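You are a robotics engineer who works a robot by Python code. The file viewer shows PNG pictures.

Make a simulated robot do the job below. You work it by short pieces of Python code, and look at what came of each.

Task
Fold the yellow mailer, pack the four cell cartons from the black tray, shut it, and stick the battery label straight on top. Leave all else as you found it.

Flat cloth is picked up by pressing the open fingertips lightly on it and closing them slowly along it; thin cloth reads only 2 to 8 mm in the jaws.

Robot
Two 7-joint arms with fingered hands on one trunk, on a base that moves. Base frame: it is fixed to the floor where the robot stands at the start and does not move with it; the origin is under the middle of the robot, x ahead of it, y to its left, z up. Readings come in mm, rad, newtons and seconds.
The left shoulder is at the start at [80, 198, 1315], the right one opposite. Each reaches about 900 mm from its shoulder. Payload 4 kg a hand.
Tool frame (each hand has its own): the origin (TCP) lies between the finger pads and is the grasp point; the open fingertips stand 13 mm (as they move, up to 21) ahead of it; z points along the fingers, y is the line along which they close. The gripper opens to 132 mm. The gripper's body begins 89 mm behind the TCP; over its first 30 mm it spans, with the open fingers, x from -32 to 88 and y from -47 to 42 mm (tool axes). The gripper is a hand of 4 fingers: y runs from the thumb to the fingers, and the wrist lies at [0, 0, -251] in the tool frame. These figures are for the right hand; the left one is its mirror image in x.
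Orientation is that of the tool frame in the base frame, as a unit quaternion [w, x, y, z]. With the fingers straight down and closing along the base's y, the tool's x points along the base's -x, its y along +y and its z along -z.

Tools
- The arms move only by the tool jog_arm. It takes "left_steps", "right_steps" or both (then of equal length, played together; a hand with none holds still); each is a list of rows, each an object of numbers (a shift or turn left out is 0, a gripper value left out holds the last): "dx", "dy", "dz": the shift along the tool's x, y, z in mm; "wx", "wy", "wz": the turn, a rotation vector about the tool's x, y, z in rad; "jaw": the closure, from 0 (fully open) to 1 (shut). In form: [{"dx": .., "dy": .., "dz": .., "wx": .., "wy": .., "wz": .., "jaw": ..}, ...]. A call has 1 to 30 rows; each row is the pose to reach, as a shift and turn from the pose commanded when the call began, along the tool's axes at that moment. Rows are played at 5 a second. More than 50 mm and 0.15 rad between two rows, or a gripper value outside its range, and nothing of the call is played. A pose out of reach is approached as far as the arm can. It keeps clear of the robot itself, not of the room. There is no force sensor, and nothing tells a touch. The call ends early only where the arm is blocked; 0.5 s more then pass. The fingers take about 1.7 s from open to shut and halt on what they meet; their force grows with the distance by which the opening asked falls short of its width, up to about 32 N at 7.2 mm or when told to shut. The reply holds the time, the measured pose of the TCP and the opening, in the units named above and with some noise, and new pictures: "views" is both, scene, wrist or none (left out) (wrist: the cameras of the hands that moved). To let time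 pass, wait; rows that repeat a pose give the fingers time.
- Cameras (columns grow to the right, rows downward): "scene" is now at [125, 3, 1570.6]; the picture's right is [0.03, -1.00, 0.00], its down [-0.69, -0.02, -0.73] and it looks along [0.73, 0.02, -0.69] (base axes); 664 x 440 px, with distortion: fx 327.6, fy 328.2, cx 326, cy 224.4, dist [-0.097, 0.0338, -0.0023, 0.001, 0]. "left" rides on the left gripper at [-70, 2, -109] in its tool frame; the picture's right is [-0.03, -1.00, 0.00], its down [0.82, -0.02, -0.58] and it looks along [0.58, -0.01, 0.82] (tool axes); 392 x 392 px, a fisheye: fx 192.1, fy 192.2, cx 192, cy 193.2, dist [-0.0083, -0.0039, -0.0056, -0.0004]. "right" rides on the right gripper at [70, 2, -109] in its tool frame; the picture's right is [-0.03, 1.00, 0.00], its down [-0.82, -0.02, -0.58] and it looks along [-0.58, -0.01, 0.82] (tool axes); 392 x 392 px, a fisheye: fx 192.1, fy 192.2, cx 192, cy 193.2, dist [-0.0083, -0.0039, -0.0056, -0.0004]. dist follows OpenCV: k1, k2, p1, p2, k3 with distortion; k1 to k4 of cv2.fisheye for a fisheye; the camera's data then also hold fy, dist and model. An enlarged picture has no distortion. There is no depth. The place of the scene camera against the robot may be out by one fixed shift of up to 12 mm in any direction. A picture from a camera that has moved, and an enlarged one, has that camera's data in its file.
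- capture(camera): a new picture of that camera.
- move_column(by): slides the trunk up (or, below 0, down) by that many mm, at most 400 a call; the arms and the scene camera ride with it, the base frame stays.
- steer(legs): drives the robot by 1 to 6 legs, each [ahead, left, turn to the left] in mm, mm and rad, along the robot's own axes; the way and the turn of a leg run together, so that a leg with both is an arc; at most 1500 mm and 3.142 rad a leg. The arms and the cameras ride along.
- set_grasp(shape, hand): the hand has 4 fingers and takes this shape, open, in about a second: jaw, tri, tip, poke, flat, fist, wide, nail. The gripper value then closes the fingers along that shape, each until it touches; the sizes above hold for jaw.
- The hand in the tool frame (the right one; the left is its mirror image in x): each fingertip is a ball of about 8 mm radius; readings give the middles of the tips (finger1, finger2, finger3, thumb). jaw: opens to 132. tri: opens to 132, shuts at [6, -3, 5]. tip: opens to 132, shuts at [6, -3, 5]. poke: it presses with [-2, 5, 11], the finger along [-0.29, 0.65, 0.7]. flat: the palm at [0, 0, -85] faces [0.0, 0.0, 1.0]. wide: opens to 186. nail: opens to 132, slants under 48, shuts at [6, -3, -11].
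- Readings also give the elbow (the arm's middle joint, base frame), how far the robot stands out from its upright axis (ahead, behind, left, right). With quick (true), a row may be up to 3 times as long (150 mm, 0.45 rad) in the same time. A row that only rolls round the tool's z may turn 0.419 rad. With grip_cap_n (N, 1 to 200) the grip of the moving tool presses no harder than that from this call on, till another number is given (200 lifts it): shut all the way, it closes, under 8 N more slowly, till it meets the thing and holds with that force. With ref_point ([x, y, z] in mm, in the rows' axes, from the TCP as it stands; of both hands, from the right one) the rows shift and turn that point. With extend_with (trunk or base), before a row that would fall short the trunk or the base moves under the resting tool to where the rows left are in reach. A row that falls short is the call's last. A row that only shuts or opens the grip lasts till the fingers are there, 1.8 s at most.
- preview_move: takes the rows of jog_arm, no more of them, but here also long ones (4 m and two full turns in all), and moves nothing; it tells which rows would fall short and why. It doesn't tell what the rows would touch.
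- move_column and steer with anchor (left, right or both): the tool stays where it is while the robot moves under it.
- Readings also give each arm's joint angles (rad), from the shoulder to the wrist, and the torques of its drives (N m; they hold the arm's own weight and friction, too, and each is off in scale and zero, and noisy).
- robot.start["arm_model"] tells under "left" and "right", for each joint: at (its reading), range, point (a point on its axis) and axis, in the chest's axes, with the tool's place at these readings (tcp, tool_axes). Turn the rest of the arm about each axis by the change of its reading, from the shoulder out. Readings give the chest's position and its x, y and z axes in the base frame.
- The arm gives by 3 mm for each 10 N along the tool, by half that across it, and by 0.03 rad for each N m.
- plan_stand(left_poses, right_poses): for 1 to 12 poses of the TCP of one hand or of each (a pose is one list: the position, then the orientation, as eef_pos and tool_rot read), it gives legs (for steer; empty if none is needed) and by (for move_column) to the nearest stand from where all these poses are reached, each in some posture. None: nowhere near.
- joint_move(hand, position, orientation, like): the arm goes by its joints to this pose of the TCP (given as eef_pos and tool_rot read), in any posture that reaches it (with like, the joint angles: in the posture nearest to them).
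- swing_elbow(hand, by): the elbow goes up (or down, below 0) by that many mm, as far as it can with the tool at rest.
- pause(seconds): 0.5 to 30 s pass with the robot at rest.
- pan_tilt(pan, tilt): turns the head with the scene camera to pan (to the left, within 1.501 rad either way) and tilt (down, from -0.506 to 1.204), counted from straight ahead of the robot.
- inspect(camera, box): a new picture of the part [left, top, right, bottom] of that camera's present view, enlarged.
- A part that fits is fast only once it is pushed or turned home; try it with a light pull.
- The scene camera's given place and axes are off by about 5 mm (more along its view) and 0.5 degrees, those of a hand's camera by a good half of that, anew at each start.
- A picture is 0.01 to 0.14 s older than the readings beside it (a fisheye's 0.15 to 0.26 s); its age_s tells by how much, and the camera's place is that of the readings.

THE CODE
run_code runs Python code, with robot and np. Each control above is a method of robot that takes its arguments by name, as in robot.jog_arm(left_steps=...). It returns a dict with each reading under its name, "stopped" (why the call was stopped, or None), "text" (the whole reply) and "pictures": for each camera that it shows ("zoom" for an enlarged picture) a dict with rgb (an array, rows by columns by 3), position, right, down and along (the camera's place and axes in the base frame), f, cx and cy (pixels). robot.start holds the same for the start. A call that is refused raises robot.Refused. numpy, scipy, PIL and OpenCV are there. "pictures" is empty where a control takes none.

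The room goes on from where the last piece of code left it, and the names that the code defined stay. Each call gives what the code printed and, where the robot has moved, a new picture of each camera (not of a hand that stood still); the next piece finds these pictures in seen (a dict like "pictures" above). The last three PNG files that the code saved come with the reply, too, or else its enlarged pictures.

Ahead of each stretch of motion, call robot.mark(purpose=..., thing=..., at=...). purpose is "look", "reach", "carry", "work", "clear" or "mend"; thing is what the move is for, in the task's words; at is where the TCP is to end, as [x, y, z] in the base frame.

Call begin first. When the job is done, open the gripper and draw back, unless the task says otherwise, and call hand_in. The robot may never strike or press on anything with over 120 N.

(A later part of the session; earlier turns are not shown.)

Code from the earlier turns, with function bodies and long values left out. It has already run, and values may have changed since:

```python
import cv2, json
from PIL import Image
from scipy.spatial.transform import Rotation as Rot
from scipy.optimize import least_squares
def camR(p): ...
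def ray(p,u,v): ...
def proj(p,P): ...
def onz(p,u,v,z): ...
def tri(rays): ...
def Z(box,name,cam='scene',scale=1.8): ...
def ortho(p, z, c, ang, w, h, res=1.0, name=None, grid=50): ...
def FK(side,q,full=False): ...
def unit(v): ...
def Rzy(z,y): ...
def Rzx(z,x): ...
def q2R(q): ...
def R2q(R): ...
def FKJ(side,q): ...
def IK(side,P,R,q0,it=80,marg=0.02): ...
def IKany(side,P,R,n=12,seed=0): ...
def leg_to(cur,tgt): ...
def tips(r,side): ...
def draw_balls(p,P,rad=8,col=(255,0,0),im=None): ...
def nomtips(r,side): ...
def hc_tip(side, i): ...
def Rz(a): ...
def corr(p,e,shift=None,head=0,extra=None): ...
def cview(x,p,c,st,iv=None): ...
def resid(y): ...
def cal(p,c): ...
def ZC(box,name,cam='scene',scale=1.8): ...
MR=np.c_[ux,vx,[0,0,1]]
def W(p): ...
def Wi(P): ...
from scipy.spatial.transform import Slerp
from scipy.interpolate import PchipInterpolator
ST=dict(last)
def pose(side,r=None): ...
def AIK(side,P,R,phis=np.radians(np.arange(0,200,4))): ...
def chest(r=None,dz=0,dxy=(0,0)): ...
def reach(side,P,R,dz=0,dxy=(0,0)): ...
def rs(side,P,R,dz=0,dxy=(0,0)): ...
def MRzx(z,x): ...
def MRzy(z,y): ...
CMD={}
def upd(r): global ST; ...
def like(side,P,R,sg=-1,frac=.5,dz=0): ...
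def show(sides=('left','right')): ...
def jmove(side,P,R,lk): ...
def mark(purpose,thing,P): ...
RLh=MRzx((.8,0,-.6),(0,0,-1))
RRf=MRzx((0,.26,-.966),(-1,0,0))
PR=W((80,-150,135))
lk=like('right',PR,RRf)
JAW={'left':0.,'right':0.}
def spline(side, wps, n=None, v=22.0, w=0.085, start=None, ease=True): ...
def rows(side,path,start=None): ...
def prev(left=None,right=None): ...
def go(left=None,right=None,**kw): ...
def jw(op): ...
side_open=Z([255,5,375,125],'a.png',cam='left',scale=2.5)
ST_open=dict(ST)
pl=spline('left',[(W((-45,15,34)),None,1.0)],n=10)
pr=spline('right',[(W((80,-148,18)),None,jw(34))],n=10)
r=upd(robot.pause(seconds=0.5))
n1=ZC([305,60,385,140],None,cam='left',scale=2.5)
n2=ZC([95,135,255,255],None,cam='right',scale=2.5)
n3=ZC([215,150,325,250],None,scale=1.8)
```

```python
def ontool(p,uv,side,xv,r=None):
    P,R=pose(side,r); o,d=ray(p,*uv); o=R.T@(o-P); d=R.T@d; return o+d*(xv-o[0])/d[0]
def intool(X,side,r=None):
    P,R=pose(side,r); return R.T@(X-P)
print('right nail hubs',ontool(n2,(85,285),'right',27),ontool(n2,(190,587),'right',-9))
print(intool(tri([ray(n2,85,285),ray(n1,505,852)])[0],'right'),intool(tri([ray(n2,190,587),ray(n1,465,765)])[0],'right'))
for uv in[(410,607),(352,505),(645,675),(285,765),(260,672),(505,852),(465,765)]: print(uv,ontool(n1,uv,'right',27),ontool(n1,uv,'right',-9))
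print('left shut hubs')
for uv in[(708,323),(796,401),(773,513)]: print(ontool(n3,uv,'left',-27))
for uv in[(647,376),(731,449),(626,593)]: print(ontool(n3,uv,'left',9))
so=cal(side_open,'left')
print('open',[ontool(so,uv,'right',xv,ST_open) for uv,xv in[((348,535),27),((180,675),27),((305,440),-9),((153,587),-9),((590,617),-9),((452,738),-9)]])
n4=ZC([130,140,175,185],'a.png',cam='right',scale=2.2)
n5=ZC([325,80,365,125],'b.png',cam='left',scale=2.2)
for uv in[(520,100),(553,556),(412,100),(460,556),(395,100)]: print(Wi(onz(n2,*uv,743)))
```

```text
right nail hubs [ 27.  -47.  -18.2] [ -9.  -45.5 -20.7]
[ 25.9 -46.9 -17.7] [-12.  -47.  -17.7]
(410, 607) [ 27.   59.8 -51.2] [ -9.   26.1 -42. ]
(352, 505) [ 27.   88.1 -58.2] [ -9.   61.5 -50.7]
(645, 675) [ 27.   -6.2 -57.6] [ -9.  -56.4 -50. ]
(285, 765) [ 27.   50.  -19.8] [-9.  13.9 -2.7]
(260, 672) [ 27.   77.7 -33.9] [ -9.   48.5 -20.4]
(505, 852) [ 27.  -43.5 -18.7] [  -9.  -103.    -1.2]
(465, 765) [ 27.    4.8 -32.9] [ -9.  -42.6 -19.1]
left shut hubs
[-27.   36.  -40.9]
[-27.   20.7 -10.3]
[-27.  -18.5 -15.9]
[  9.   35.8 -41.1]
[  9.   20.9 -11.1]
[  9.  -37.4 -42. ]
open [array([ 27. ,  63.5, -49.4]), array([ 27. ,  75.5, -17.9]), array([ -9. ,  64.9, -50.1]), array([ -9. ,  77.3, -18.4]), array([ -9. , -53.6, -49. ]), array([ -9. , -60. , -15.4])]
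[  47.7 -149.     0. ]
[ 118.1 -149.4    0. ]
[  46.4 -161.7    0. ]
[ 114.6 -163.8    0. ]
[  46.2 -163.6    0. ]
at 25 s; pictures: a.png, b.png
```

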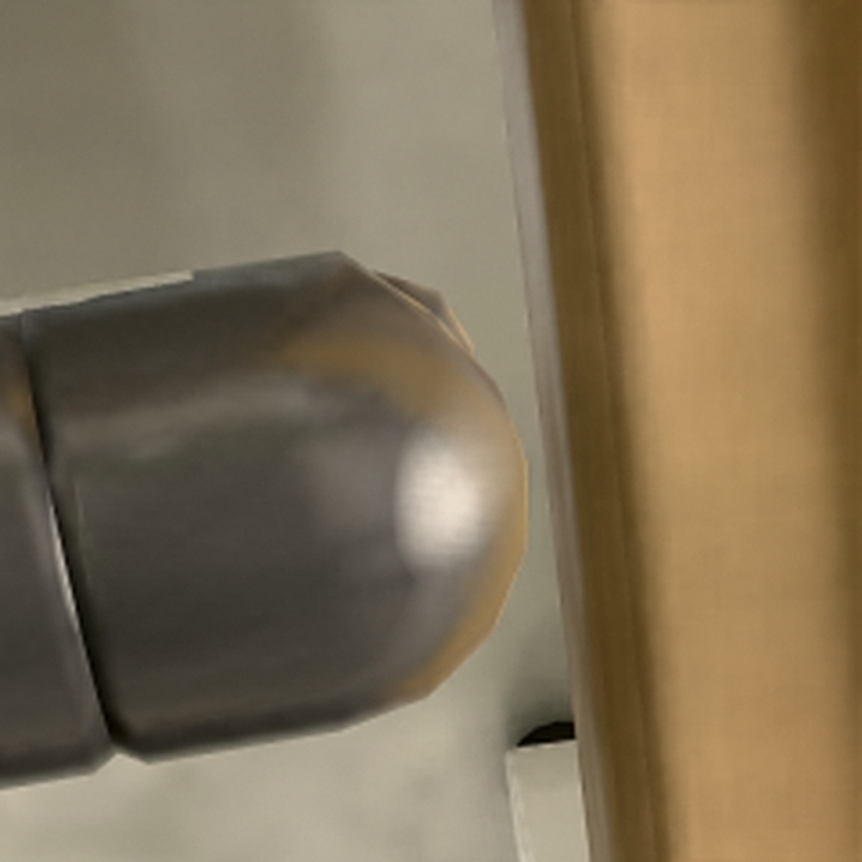

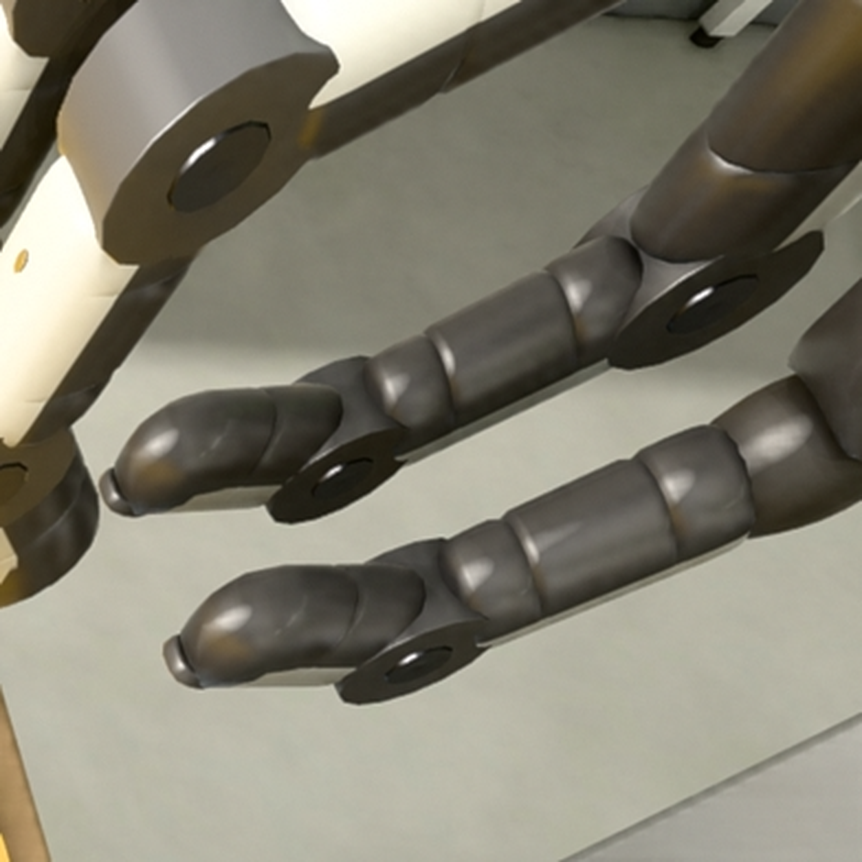

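```python
def at_tip(tipW,R,off): return W(tipW)-R@np.array(off,float)
def tiltR(deg,dirv,xv):
    a=np.radians(deg); dv=unit(dirv); return MRzx(dv*np.sin(a)+np.array([0,0,-np.cos(a)]),xv)
NAIL=(0,-24.5,-11)
R8=tiltR(8,(0,1,0),(-1,0,0))
pl=spline('left',[(W((-45,15,25.0)),None,None)],n=6)
pr=spline('right',[(at_tip((80,-164,12),R8,NAIL),R8),(at_tip((80,-162,5),R8,NAIL),R8)],n=6)
mark('reach','yellow mailer: front wall edge',pr[-1][0])
go(pl,pr); show()
n2=ZC([95,135,255,255],None,cam='right',scale=2.5); Image.fromarray(draw_balls(n2,tips(ST,'right'))).save('a.png')
n1=ZC([305,60,385,140],'b.png',cam='left',scale=2.5)
```

```text
left tcp [-46.2  15.   27.4] err [-1.2 -0.   2.4] rot [ 1. -4. -3.] open 0.2 q [0.21, -0.24, 0.98, 0.77, 1.64, -2.11, 0.55] tq [0.53, 9.01, 14.32, 4.51, 0.01, 0.14, -0.04]
   tips [[-31.8, 18.8, 39.0], [-53.3, 19.3, 10.3], [-52.6, 11.3, 9.7], [-32.2, 10.0, 39.8]]
right tcp [  80.2 -137.    -2.5] err [ 0.2 -0.8 -0. ] rot [ 1.  1. -3.] open 32.2 q [-0.64, -0.96, 1.28, 1.36, 0.53, -1.91, 1.25] tq [0.29, 2.96, 7.26, 5.48, -0.21, 0.07, 0.09]
   tips [[62.4, -113.1, 12.3], [98.3, -114.8, 11.9], [97.6, -161.9, 4.8], [62.7, -163.5, 4.4]]
at 27 s; pictures: scene, right, left, a.png, b.png
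```

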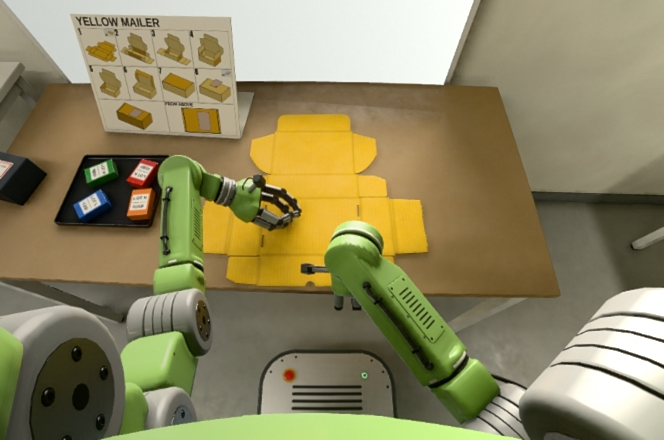

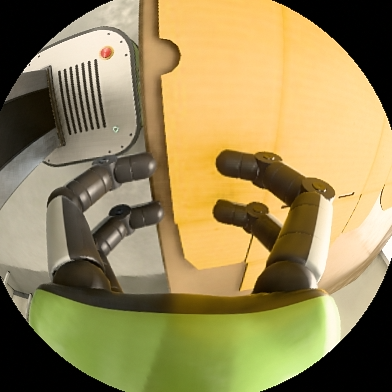

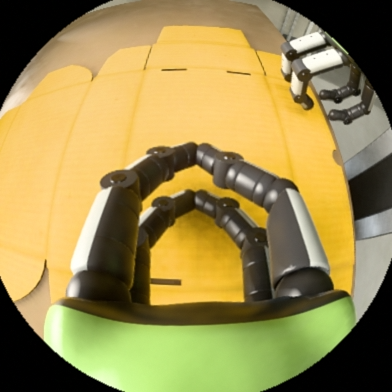

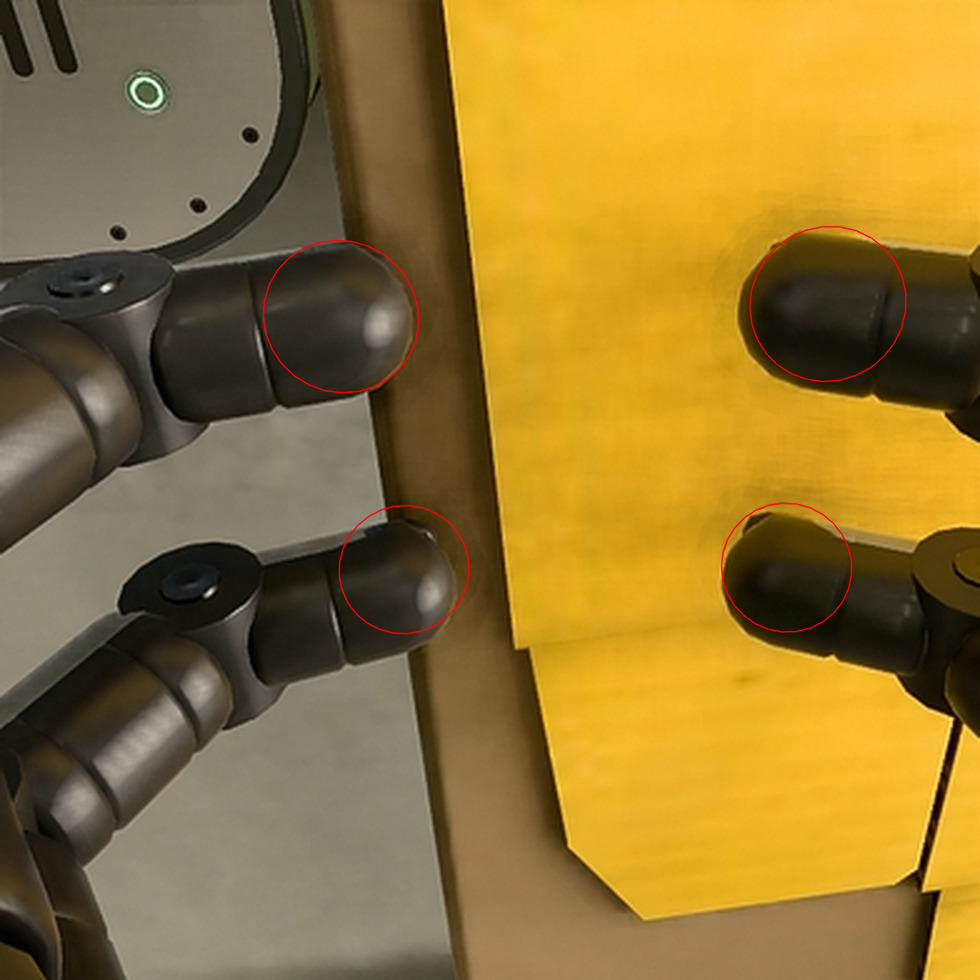

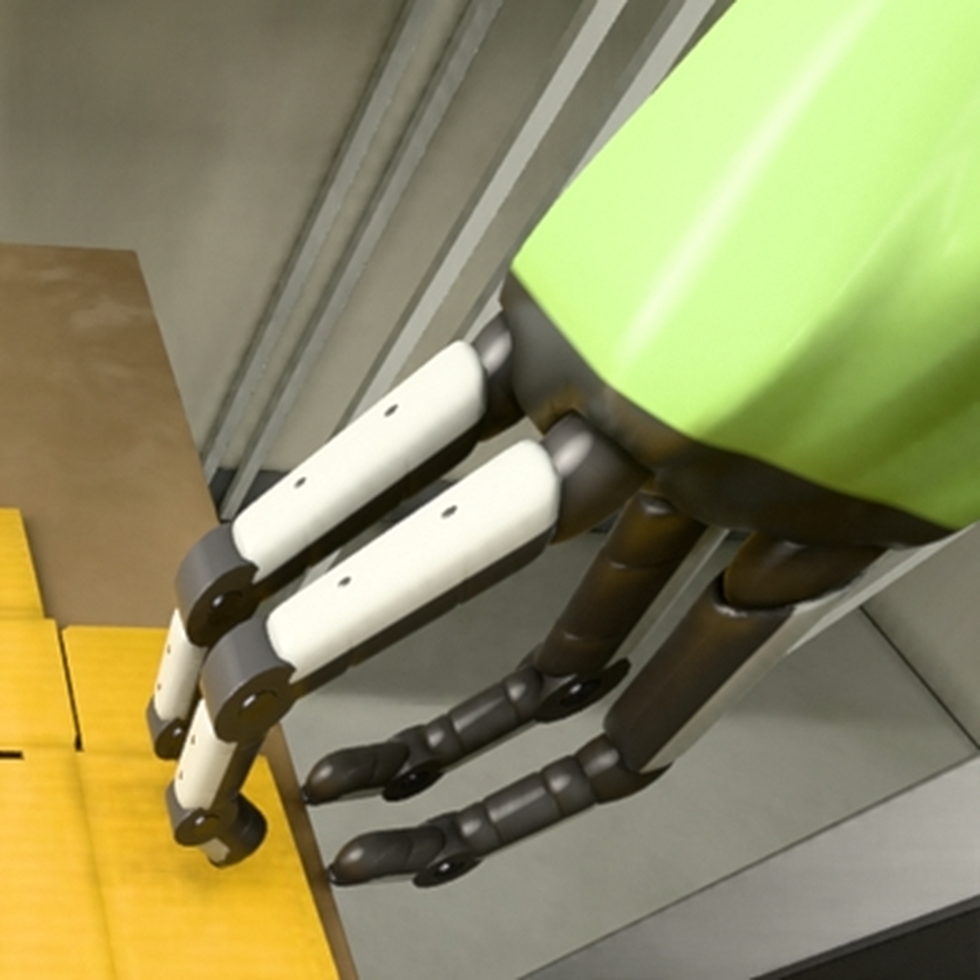

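```python
pr=spline('right',[(at_tip((80,-160,3),R8,NAIL),R8),(at_tip((80,-153,3),R8,NAIL),R8)],n=4)
mark('work','yellow mailer: nails under the front wall',pr[-1][0])
go(None,pr); show()
n2=ZC([95,135,255,255],None,cam='right',scale=2.5); Image.fromarray(draw_balls(n2,tips(ST,'right'))).save('a.png')
n1=ZC([310,85,355,130],'b.png',cam='left',scale=2.2)
```

```text
left tcp [-46.2  14.9  27.4] err [-1.2 -0.1  2.4] rot [ 3. -2. -4.] open 0.2 q [0.21, -0.24, 0.98, 0.77, 1.64, -2.11, 0.55] tq [0.02, 8.89, 13.94, 4.63, 0.08, 0.04, -0.04]
   tips [[-31.8, 18.7, 39.0], [-53.4, 19.3, 10.3], [-52.7, 11.3, 9.7], [-32.2, 9.9, 39.7]]
right tcp [  80.4 -128.1   -3. ] err [ 0.4 -0.9  1.5] rot [-4.  0. -2.] open 33.9 q [-0.62, -0.93, 1.28, 1.34, 0.54, -1.92, 1.24] tq [1.22, 3.28, 6.99, 4.69, -0.25, 0.36, 0.1]
   tips [[62.5, -104.1, 11.7], [98.4, -105.9, 11.4], [98.0, -154.5, 4.7], [62.9, -154.6, 4.0]]
at 28 s; pictures: scene, right, a.png, b.png
```

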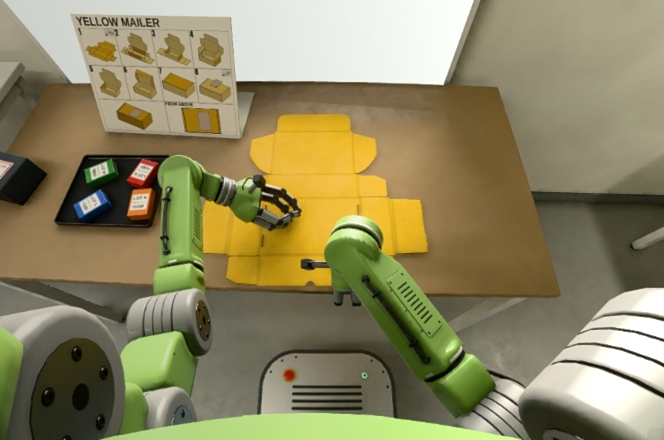

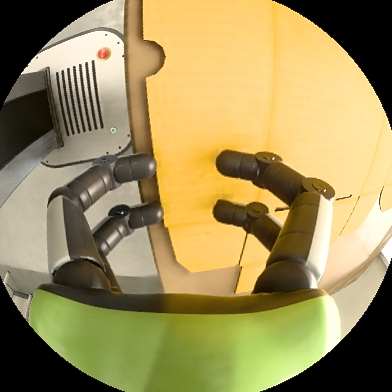

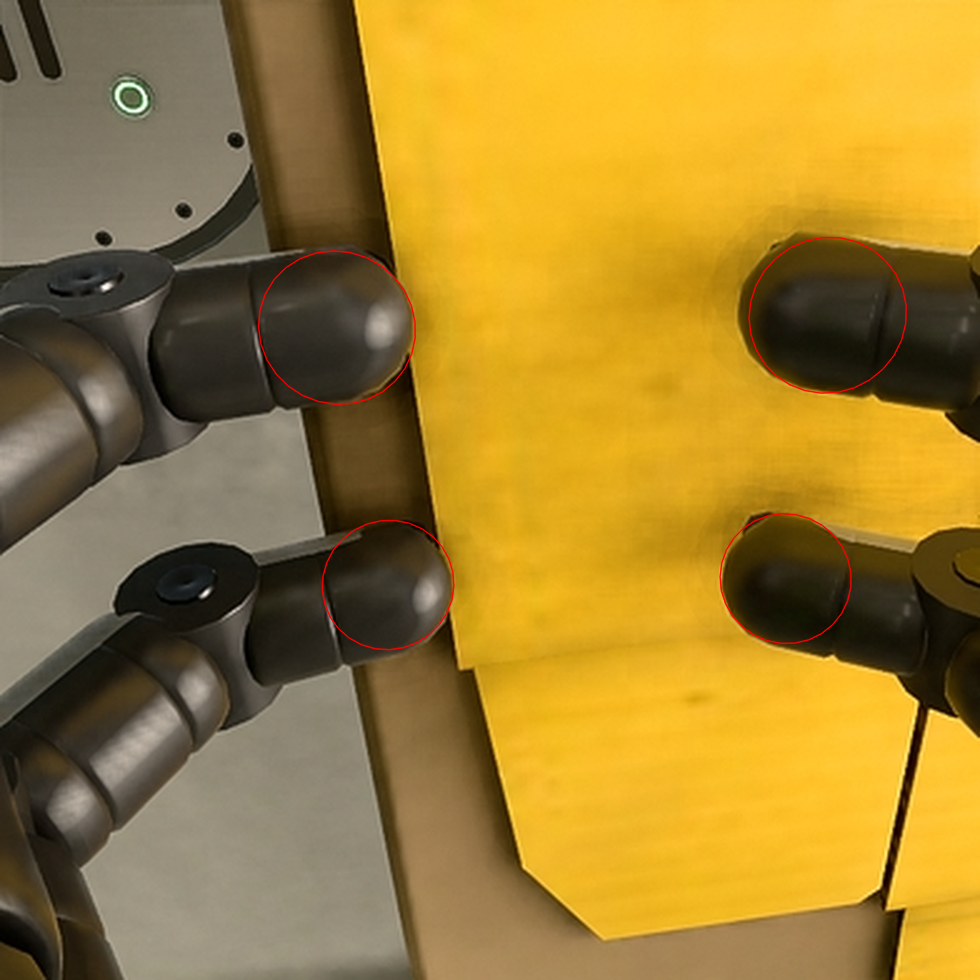

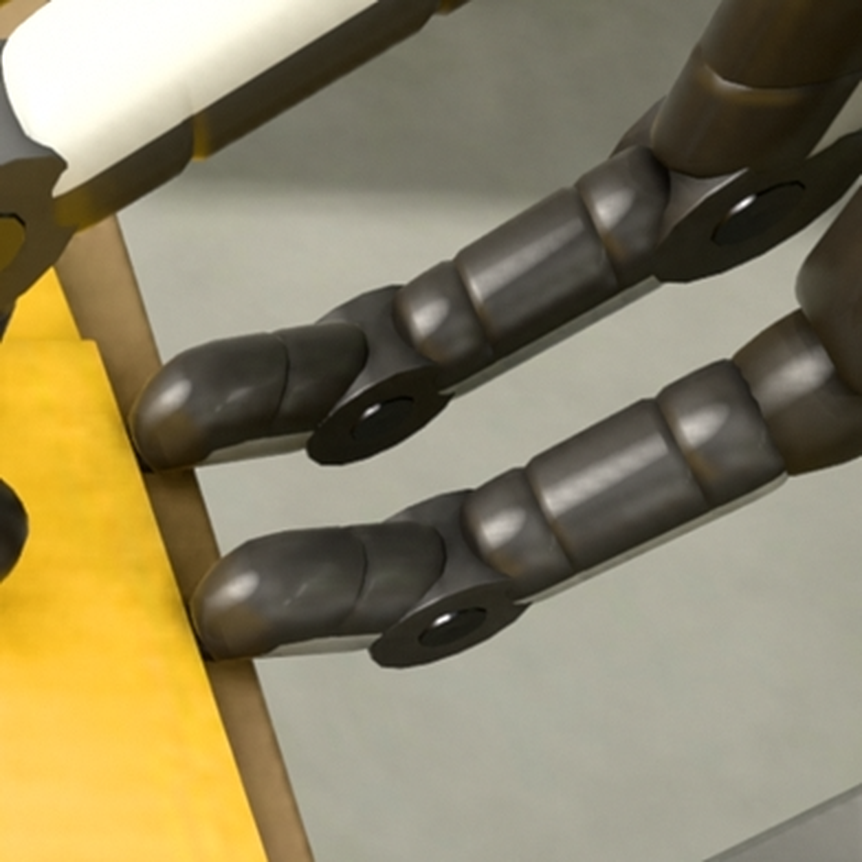

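```python
def fw_nail(phi,r=70):
    a=np.radians(phi); return np.array([80,-76.5-r*np.cos(a)-6.5,-3+r*np.sin(a)+7])
pr=spline('right',[(at_tip(fw_nail(p,r),R8,NAIL),R8) for p,r in((5,69.5),(15,69.5),(25,69.5),(35,69.5))],n=8)
mark('work','yellow mailer: fold the front wall up',pr[-1][0])
go(None,pr); show()
n2=ZC([95,135,255,255],None,cam='right',scale=2.5); Image.fromarray(draw_balls(n2,tips(ST,'right'))).save('a.png')
n1=ZC([270,40,390,160],'b.png',cam='left',scale=2.2)
```

```text
left tcp [-46.4  15.4  27.4] err [-1.4  0.4  2.4] rot [ 1. -4. -3.] open 0.2 q [0.21, -0.24, 0.98, 0.77, 1.64, -2.11, 0.55] tq [0.6, 8.73, 14.16, 4.76, -0.15, 0.09, -0.02]
   tips [[-32.0, 19.2, 39.0], [-53.5, 19.7, 10.3], [-52.8, 11.7, 9.7], [-32.4, 10.4, 39.8]]
right tcp [  78.3 -114.9   38.2] err [-1.7 -0.7  1.8] rot [ 0. -2. -2.] open 33.9 q [-0.6, -0.94, 1.39, 1.34, 0.61, -2.05, 1.27] tq [0.64, 4.19, 8.34, 5.35, -0.15, -0.09, 0.15]
   tips [[60.4, -91.0, 52.9], [96.3, -92.7, 52.7], [96.0, -141.9, 44.2], [60.8, -141.5, 45.0]]
at 30 s; pictures: scene, right, a.png, b.png
```

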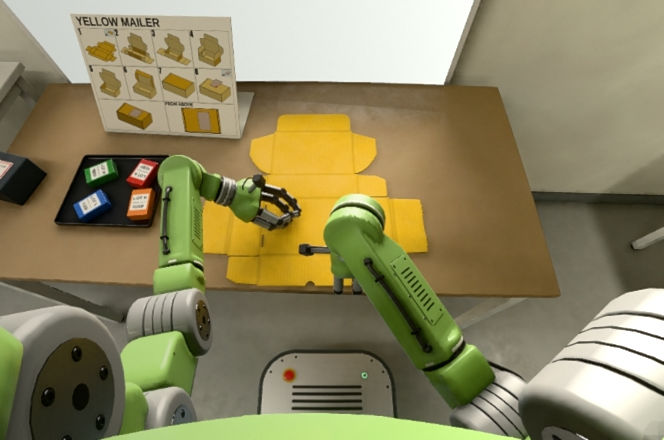

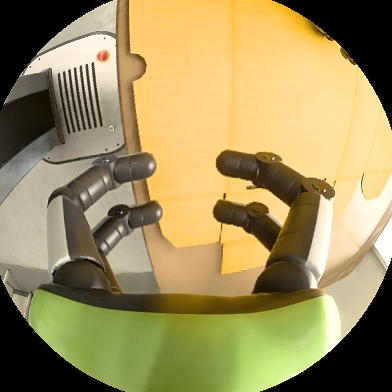

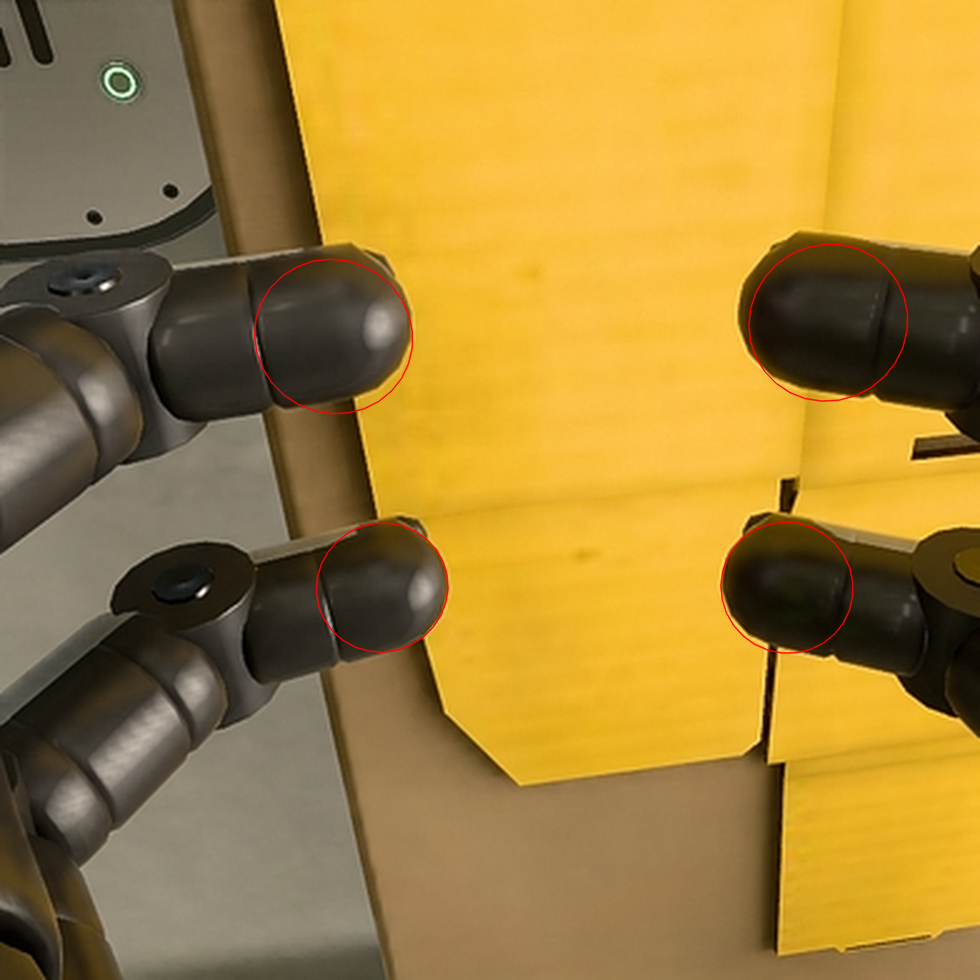

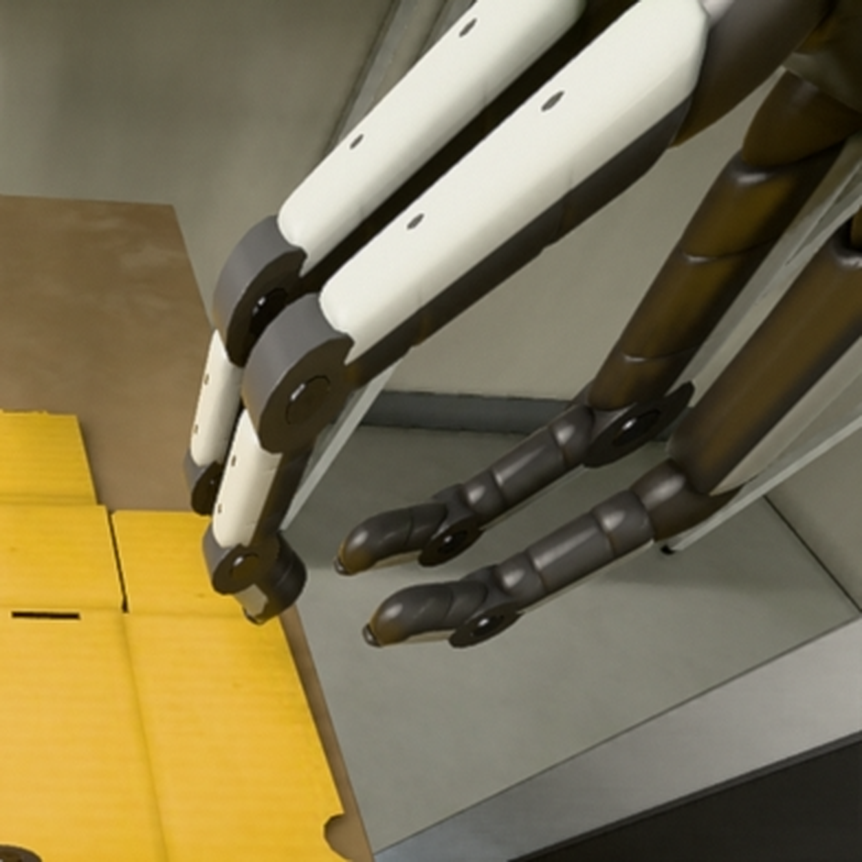

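```python
pr=spline('right',[(at_tip((80,-158,20),R8,NAIL),R8),(at_tip((80,-160,4),R8,NAIL),R8),(at_tip((80,-157,2),R8,NAIL),R8),(at_tip((80,-148,2),R8,NAIL),R8)],n=9)
mark('mend','yellow mailer: nails under the front wall',pr[-1][0])
go(None,pr); show()
n2=ZC([95,135,255,255],None,cam='right',scale=2.5); Image.fromarray(draw_balls(n2,tips(ST,'right'))).save('a.png')
n1=ZC([310,85,355,130],'b.png',cam='left',scale=2.2)
```

```text
left tcp [-46.1  15.7  27.2] err [-1.1  0.7  2.2] rot [ 3.  1. -3.] open 0.2 q [0.21, -0.25, 1.01, 0.75, 1.63, -2.11, 0.54] tq [0.03, 8.16, 14.28, 4.68, 0.18, 0.01, -0.01]
   tips [[-31.6, 19.5, 38.8], [-53.3, 20.1, 10.1], [-52.6, 12.1, 9.6], [-32.0, 10.7, 39.5]]
right tcp [  79.9 -123.5   -2.8] err [-0.1 -1.3  2.7] rot [-4.  0. -2.] open 34.4 q [-0.61, -0.9, 1.26, 1.35, 0.55, -1.94, 1.24] tq [0.79, 3.51, 6.96, 4.87, -0.69, 0.17, 0.08]
   tips [[62.0, -99.5, 11.9], [97.9, -101.3, 11.6], [98.4, -149.9, 4.8], [62.0, -151.0, 4.5]]
at 32 s; pictures: scene, right, a.png, b.png
```

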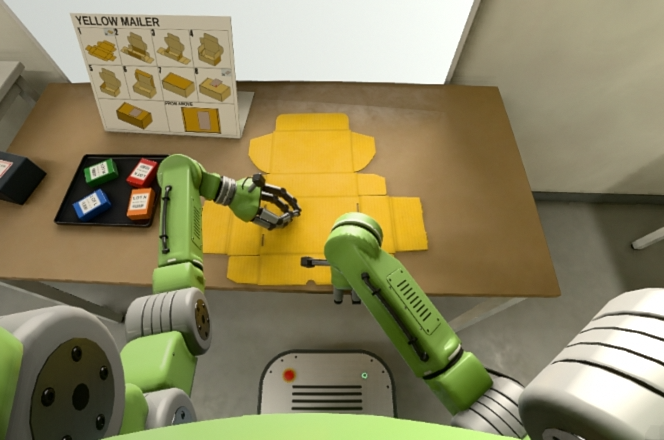

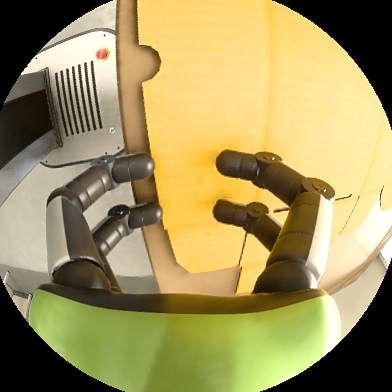

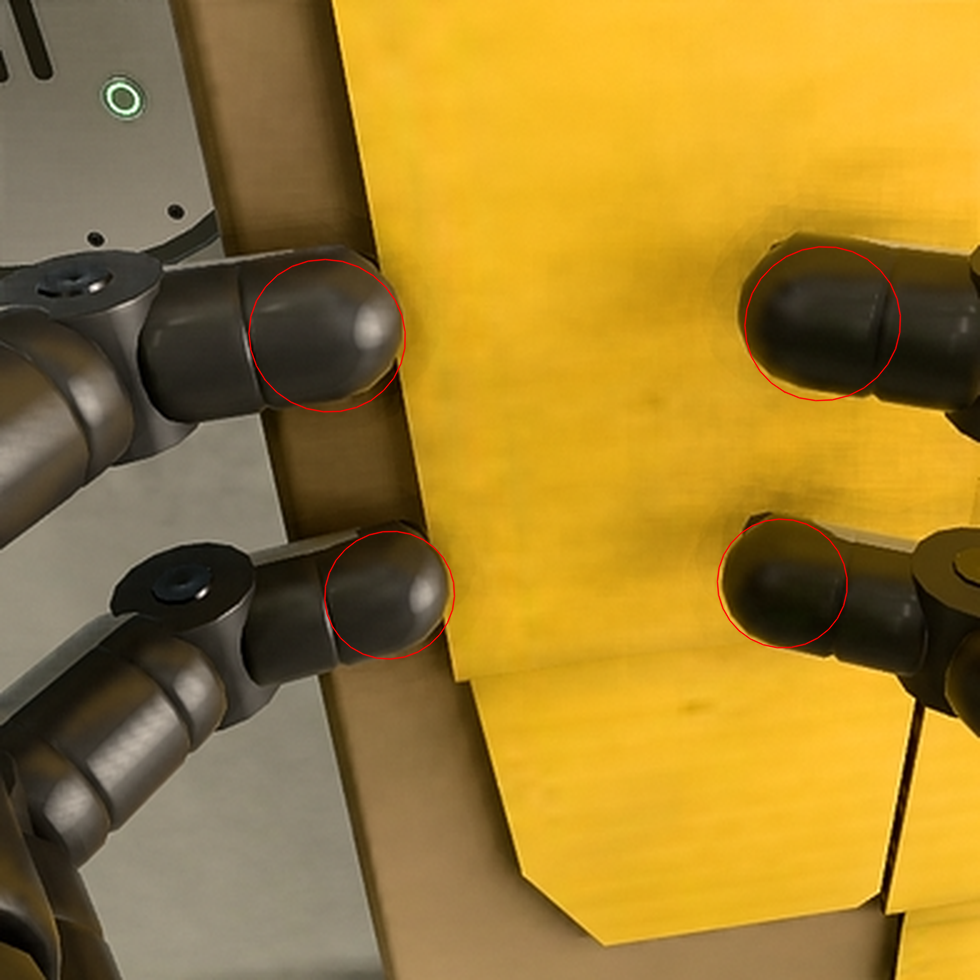

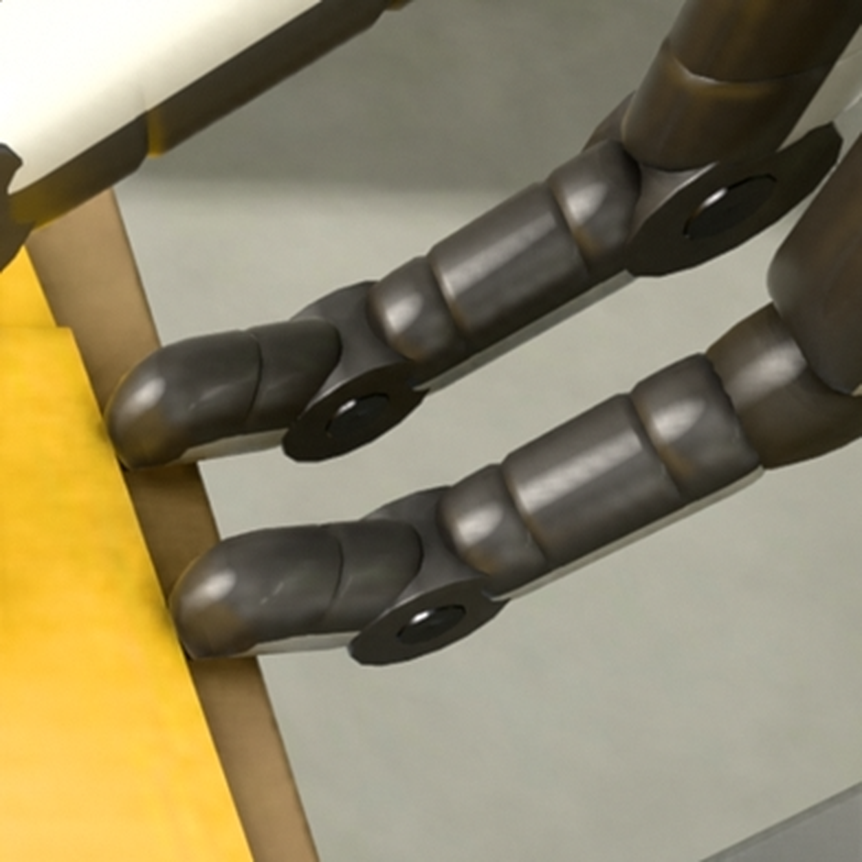

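```python
pl=spline('left',[(W((-45,15,22.0)),None,None)],n=2)
pr=[(*CMD['right'],JAW['right'])]+spline('right',[(at_tip((80,-146.5,3),R8,NAIL),R8),(at_tip((80,-146,8),R8,NAIL),R8),(at_tip((80,-144.5,17),R8,NAIL),R8)],n=7)
mark('work','yellow mailer: fold the front wall up',pr[-1][0])
go(pl,pr); show()
n2=ZC([95,135,255,255],None,cam='right',scale=2.5); Image.fromarray(draw_balls(n2,tips(ST,'right'))).save('a.png')
n1=ZC([300,70,360,130],'b.png',cam='left',scale=2.2)
```

```text
left tcp [-44.9  17.5  26.4] err [0.1 2.5 4.4] rot [ 5. -3. -3.] open 0.2 q [0.21, -0.25, 1.02, 0.73, 1.63, -2.1, 0.53] tq [0.23, 6.57, 11.96, 3.17, -0.89, -0.8, 0.04]
   tips [[-30.5, 21.3, 38.0], [-52.0, 21.9, 9.3], [-51.3, 13.9, 8.7], [-30.8, 12.5, 38.7]]
right tcp [  79.8 -119.1   10.8] err [-0.2 -0.4  1.3] rot [-2.  1. -2.] open 33.6 q [-0.6, -0.9, 1.27, 1.37, 0.58, -1.99, 1.25] tq [0.5, 3.84, 8.36, 5.36, -0.05, -0.12, 0.15]
   tips [[62.0, -95.1, 25.5], [97.9, -96.9, 25.2], [97.8, -144.5, 17.0], [61.9, -145.2, 17.9]]
at 34 s; pictures: scene, right, a.png, b.png
```

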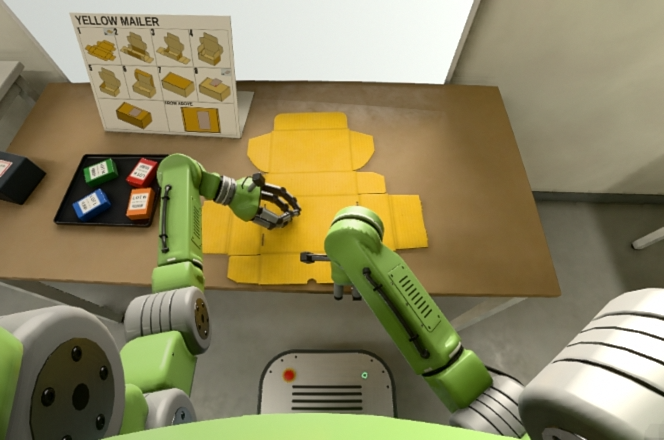

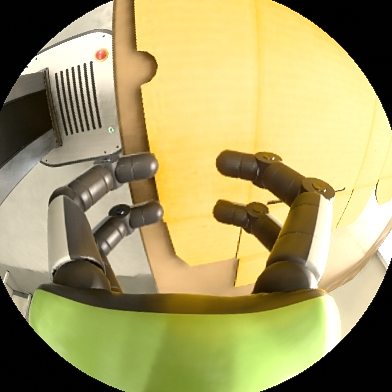

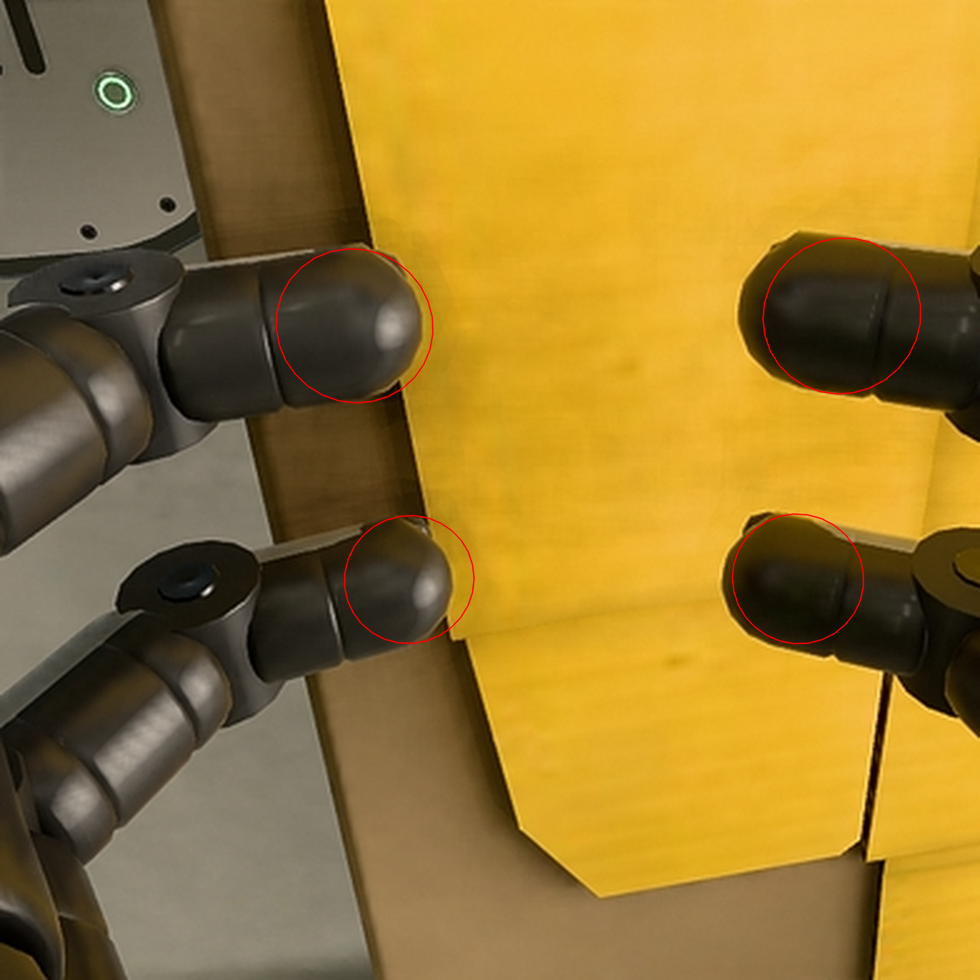

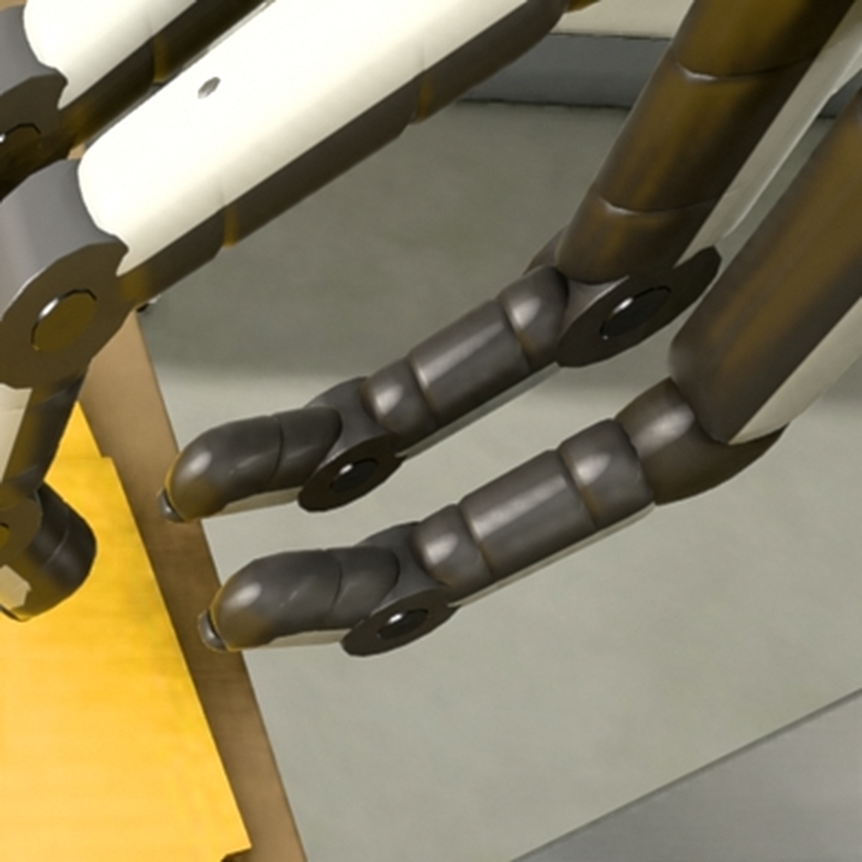

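```python
# ---- box model: flat-blank coordinates, hinge tree
def mir(poly): return [(-a,b) for a,b in poly]
earF=[(118.3,-80),(186,-80),(190,-84),(190,-131.3),(165.5,-144),(118.3,-147)]
earB=[(a,-b) for a,b in earF]
wing=[(110,152),(125,155),(140,166),(150,177),(160,191),(173.5,215),(173.5,269.7),(110,291.4)]
PAN={'base':(None,None,None,[(-120.5,-76.5),(120.5,-76.5),(120.5,76.5),(-120.5,76.5)]),
'F':('base',(0,-76.5),(-1,0),[(-118.3,-76.5),(-118.3,-149),(-10.4,-149),(0,-138.7),(10.4,-149),(118.3,-149),(118.3,-76.5)]),
'B':('base',(0,76.5),(1,0),[(-118.3,76.5),(-118.3,149.3),(118.3,149.3),(118.3,76.5)]),
'lid':('B',(0,149.3),(1,0),[(-110,149.3),(-110,299),(110,299),(110,149.3)]),
'tuck':('lid',(0,299),(1,0),[(-104,299),(-103.5,347),(-98,360),(-85,365),(85,365),(98,360),(103.5,347),(104,299)])}
for s,m in(('R',1),('L',-1)):
    f=(lambda p:p) if m==1 else mir
    PAN['eF'+s]=('F',(118.3*m,0),(0,-m),f(earF)); PAN['eB'+s]=('B',(118.3*m,0),(0,-m),f(earB)); PAN['w'+s]=('lid',(110*m,0),(0,-m),f(wing))
    PAN['o'+s]=('base',(120.5*m,0),(0,-m),f([(120.5,-77),(194.5,-77.6),(194.5,77.6),(120.5,77)]))
    PAN['s'+s]=('o'+s,(194.5*m,0),(0,-m),f([(194.5,-74),(200.3,-74),(200.3,74),(194.5,74)]))
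    PAN['i'+s]=('s'+s,(200.3*m,0),(0,-m),f([(200.3,-74),(271.7,-70.7),(271.7,-55),(274.7,-53.4),(274.7,-27.5),(271.7,-26),(271.7,26),(274.7,27.5),(274.7,53.4),(271.7,55),(271.7,70.7),(200.3,74)]))
BX={k:0. for k in PAN if k!='base'}; BX.update(u=0.,v=0.,w=0.,yaw=0.,pitch=0.)
def panT(k,b):
    if k=='base':
        R=Rz(np.radians(b['yaw'])); Rp=Rot.from_rotvec([-np.radians(b['pitch']),0,0]).as_matrix(); c=np.array([0,76.5,0])
        return R@Rp,np.array([b['u'],b['v'],b['w']])+R@(c-Rp@c)
    par,p,a,_=PAN[k]; R,t=panT(par,b); p=np.array([*p,0.]); Rh=Rot.from_rotvec(np.array([*a,0.])*np.radians(b[k])).as_matrix()
    return R@Rh,t+R@(p-Rh@p)
def bp(k,uv,b=None,n=0.):
    R,t=panT(k,b or BX); return np.array([*uv,n])@R.T+t     # in the (fixed) mailer frame
def overlay(p,name=None,b=None,col=(255,0,0),only=None):
    b=b or BX; im=p['rgb'].copy()
    polys=[(k,v[3]) for k,v in PAN.items() if not only or k in only]+[('base',[(a*112.3,c*24.8),(a*116.5,c*24.8),(a*116.5,c*56.2),(a*112.3,c*56.2)]) for a in(1,-1) for c in(1,-1)]
    for k,pl in polys:
        X=np.array([bp(k,q,b) for q in pl]); X=np.vstack([np.linspace(X[i],X[(i+1)%len(X)],6) for i in range(len(X))])
        if p.get('model') is None and ((W(X)-p['position'])@p['along']).min()<5: continue
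        c=proj(p,W(X))
        if np.abs(c).max()<3e4: cv2.polylines(im,[np.round(c*8).astype(np.int32)],True,col,1,cv2.LINE_AA,3)
    if name: Image.fromarray(im).save(name)
    return im
def fit(picks,free,b=None,apply=True):
    b=dict(b or BX)
    def f(x):
        c=dict(b); c.update(zip(free,x))
        return np.concatenate([proj(p,W(bp(k,uv,c)))[0]-px for p,k,uv,px in picks]+[(x-[b[k] for k in free])*0.01])
    s=least_squares(f,[b[k] for k in free]); b.update(zip(free,map(float,s.x)))
    print({k:round(b[k],1) for k in free},'res',np.round(s.fun[:2*len(picks)]).astype(int).tolist())
    if apply: BX.update(b)
    return b
sc=ZC([185,100,445,300],None,scale=2.0); BX.update(u=1,v=5,yaw=2.8); overlay(sc,'a.png')
```

```text
at 34 s; pictures: a.png
```

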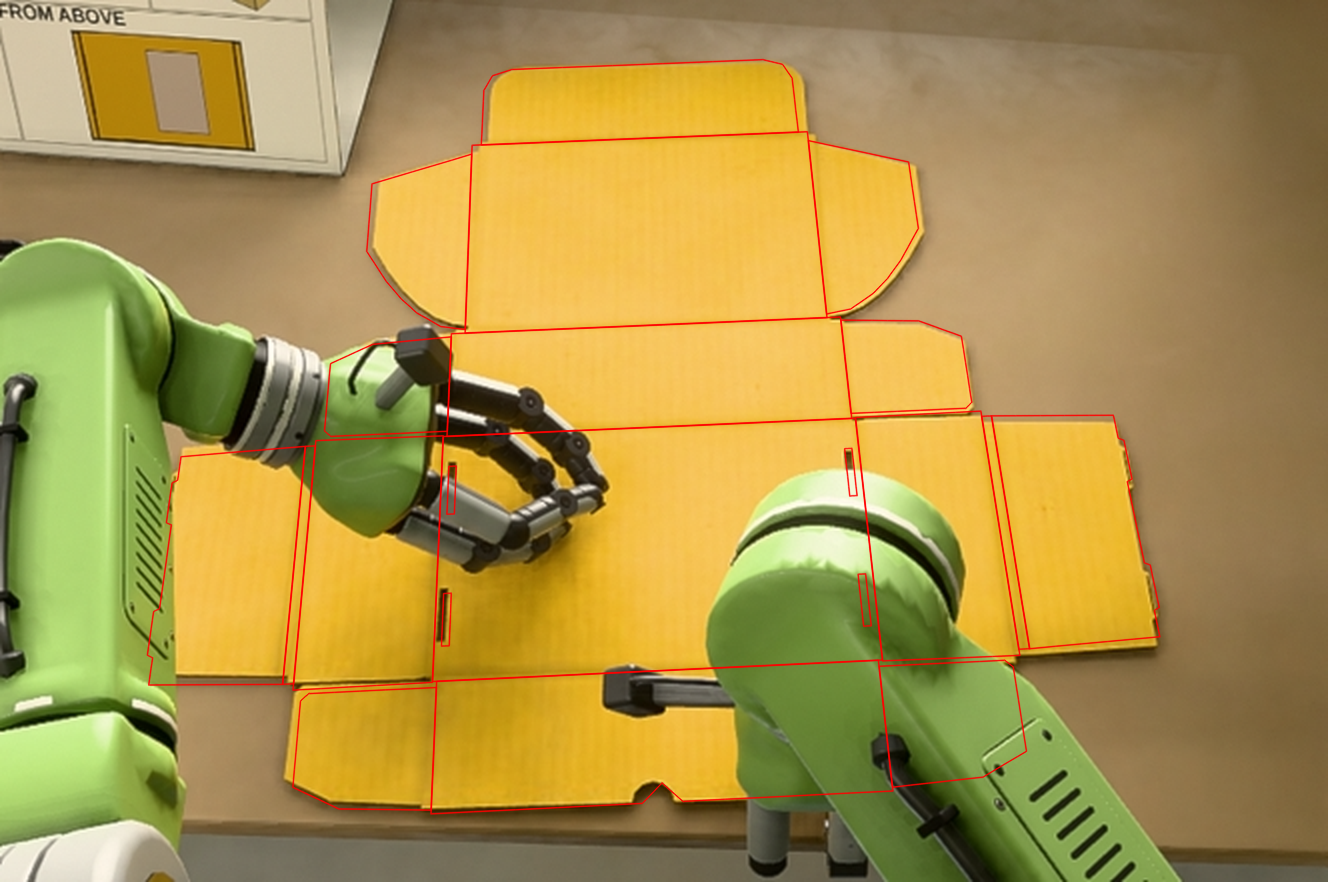

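```python
fit([(sc,'iR',(271.7,-70.7),(1157,646)),(sc,'eFL',(-190,-131.3),(285,779)),(sc,'wL',(-173.5,269.7),(379,181)),(sc,'wR',(173.5,269.7),(917,165)),(sc,'F',(0,-138.7),(657,781)),(sc,'base',(-114.4,-24.8),(444,589))],['u','v','yaw'])
def rotW(P,R,ax,deg,c,shift=(0,0,0)):
    Q=Rot.from_rotvec(MR@unit(ax)*np.radians(deg)).as_matrix(); C=W(c); return C+Q@(P-C)+MR@np.array(shift,float),Q@R
Pa=W((-45,15,28)); Pb=W((-45,15,23))
dyaw=-1.7-BX['yaw']; Pc,Rc=rotW(Pb,RLh,(0,0,1),dyaw,(BX['u'],BX['v'],0),(0,-28-BX['v'],0))
pl=spline('left',[(Pa,None,0.8),(Pa,None,jw(100))],n=7,ease=False); pl+=[pl[-1]]
pl+=spline('left',[(Pb,)],n=2,start=pl[-1]); pl+=spline('left',[(Pc,Rc)],n=6,start=pl[-1])
R20=tiltR(15,(0,1,0),(-1,0,0))
pr=spline('right',[(at_tip((70,-175,25),R8,NAIL),R8),(at_tip((60,-205,14),R20,NAIL),R20)],n=len(pl))
print(prev(pl,pr))
mark('carry','yellow mailer: draw it to the table edge',Pc)
go(pl,pr); show()
BX.update(v=-28.,yaw=-1.7)
sc=ZC([185,100,445,320],None,scale=2.0); overlay(sc,'a.png')
```

```text
{'u': 0.3, 'v': 5.1, 'yaw': 1.6} res [0, 0, 2, 1, 0, -2, -1, 0, -2, 1, 1, 0]
every row is in reach
left fingertips at the last pose, as now bent (base frame): [[769.0, -390.0, 777.0], [763.0, -369.0, 749.0], [755.0, -371.0, 749.0], [760.0, -392.0, 778.0]]
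right fingertips at the last pose, as now bent (base frame): [[653.0, -503.0, 770.0], [663.0, -538.0, 770.0], [618.0, -552.0, 756.0], [607.0, -518.0, 757.0]]
left tcp [-45.5 -13.   28.1] err [-1.1  2.5  5.1] rot [ 0. -2.  2.] open 99.4 q [0.22, -0.34, 1.08, 0.76, 1.67, -2.18, 0.55] tq [-0.28, 3.94, 9.47, 2.84, -1.25, -1.32, -0.22]
   tips [[-27.5, 43.6, 39.8], [-48.1, 43.9, 10.0], [-54.8, -68.5, 9.9], [-34.2, -72.0, 38.8]]
right tcp [  61.  -178.4    8.9] err [ 1.   0.1 -0.8] rot [-2. -2. -5.] open 33.6 q [-0.91, -1.05, 1.19, 1.57, 0.4, -1.89, 1.51] tq [0.69, 1.53, 6.91, 5.4, -0.26, -0.07, 0.09]
   tips [[43.2, -156.3, 26.4], [79.1, -158.1, 25.9], [78.9, -204.4, 12.0], [43.0, -205.1, 12.7]]
at 38 s; pictures: scene, right, left, a.png
```

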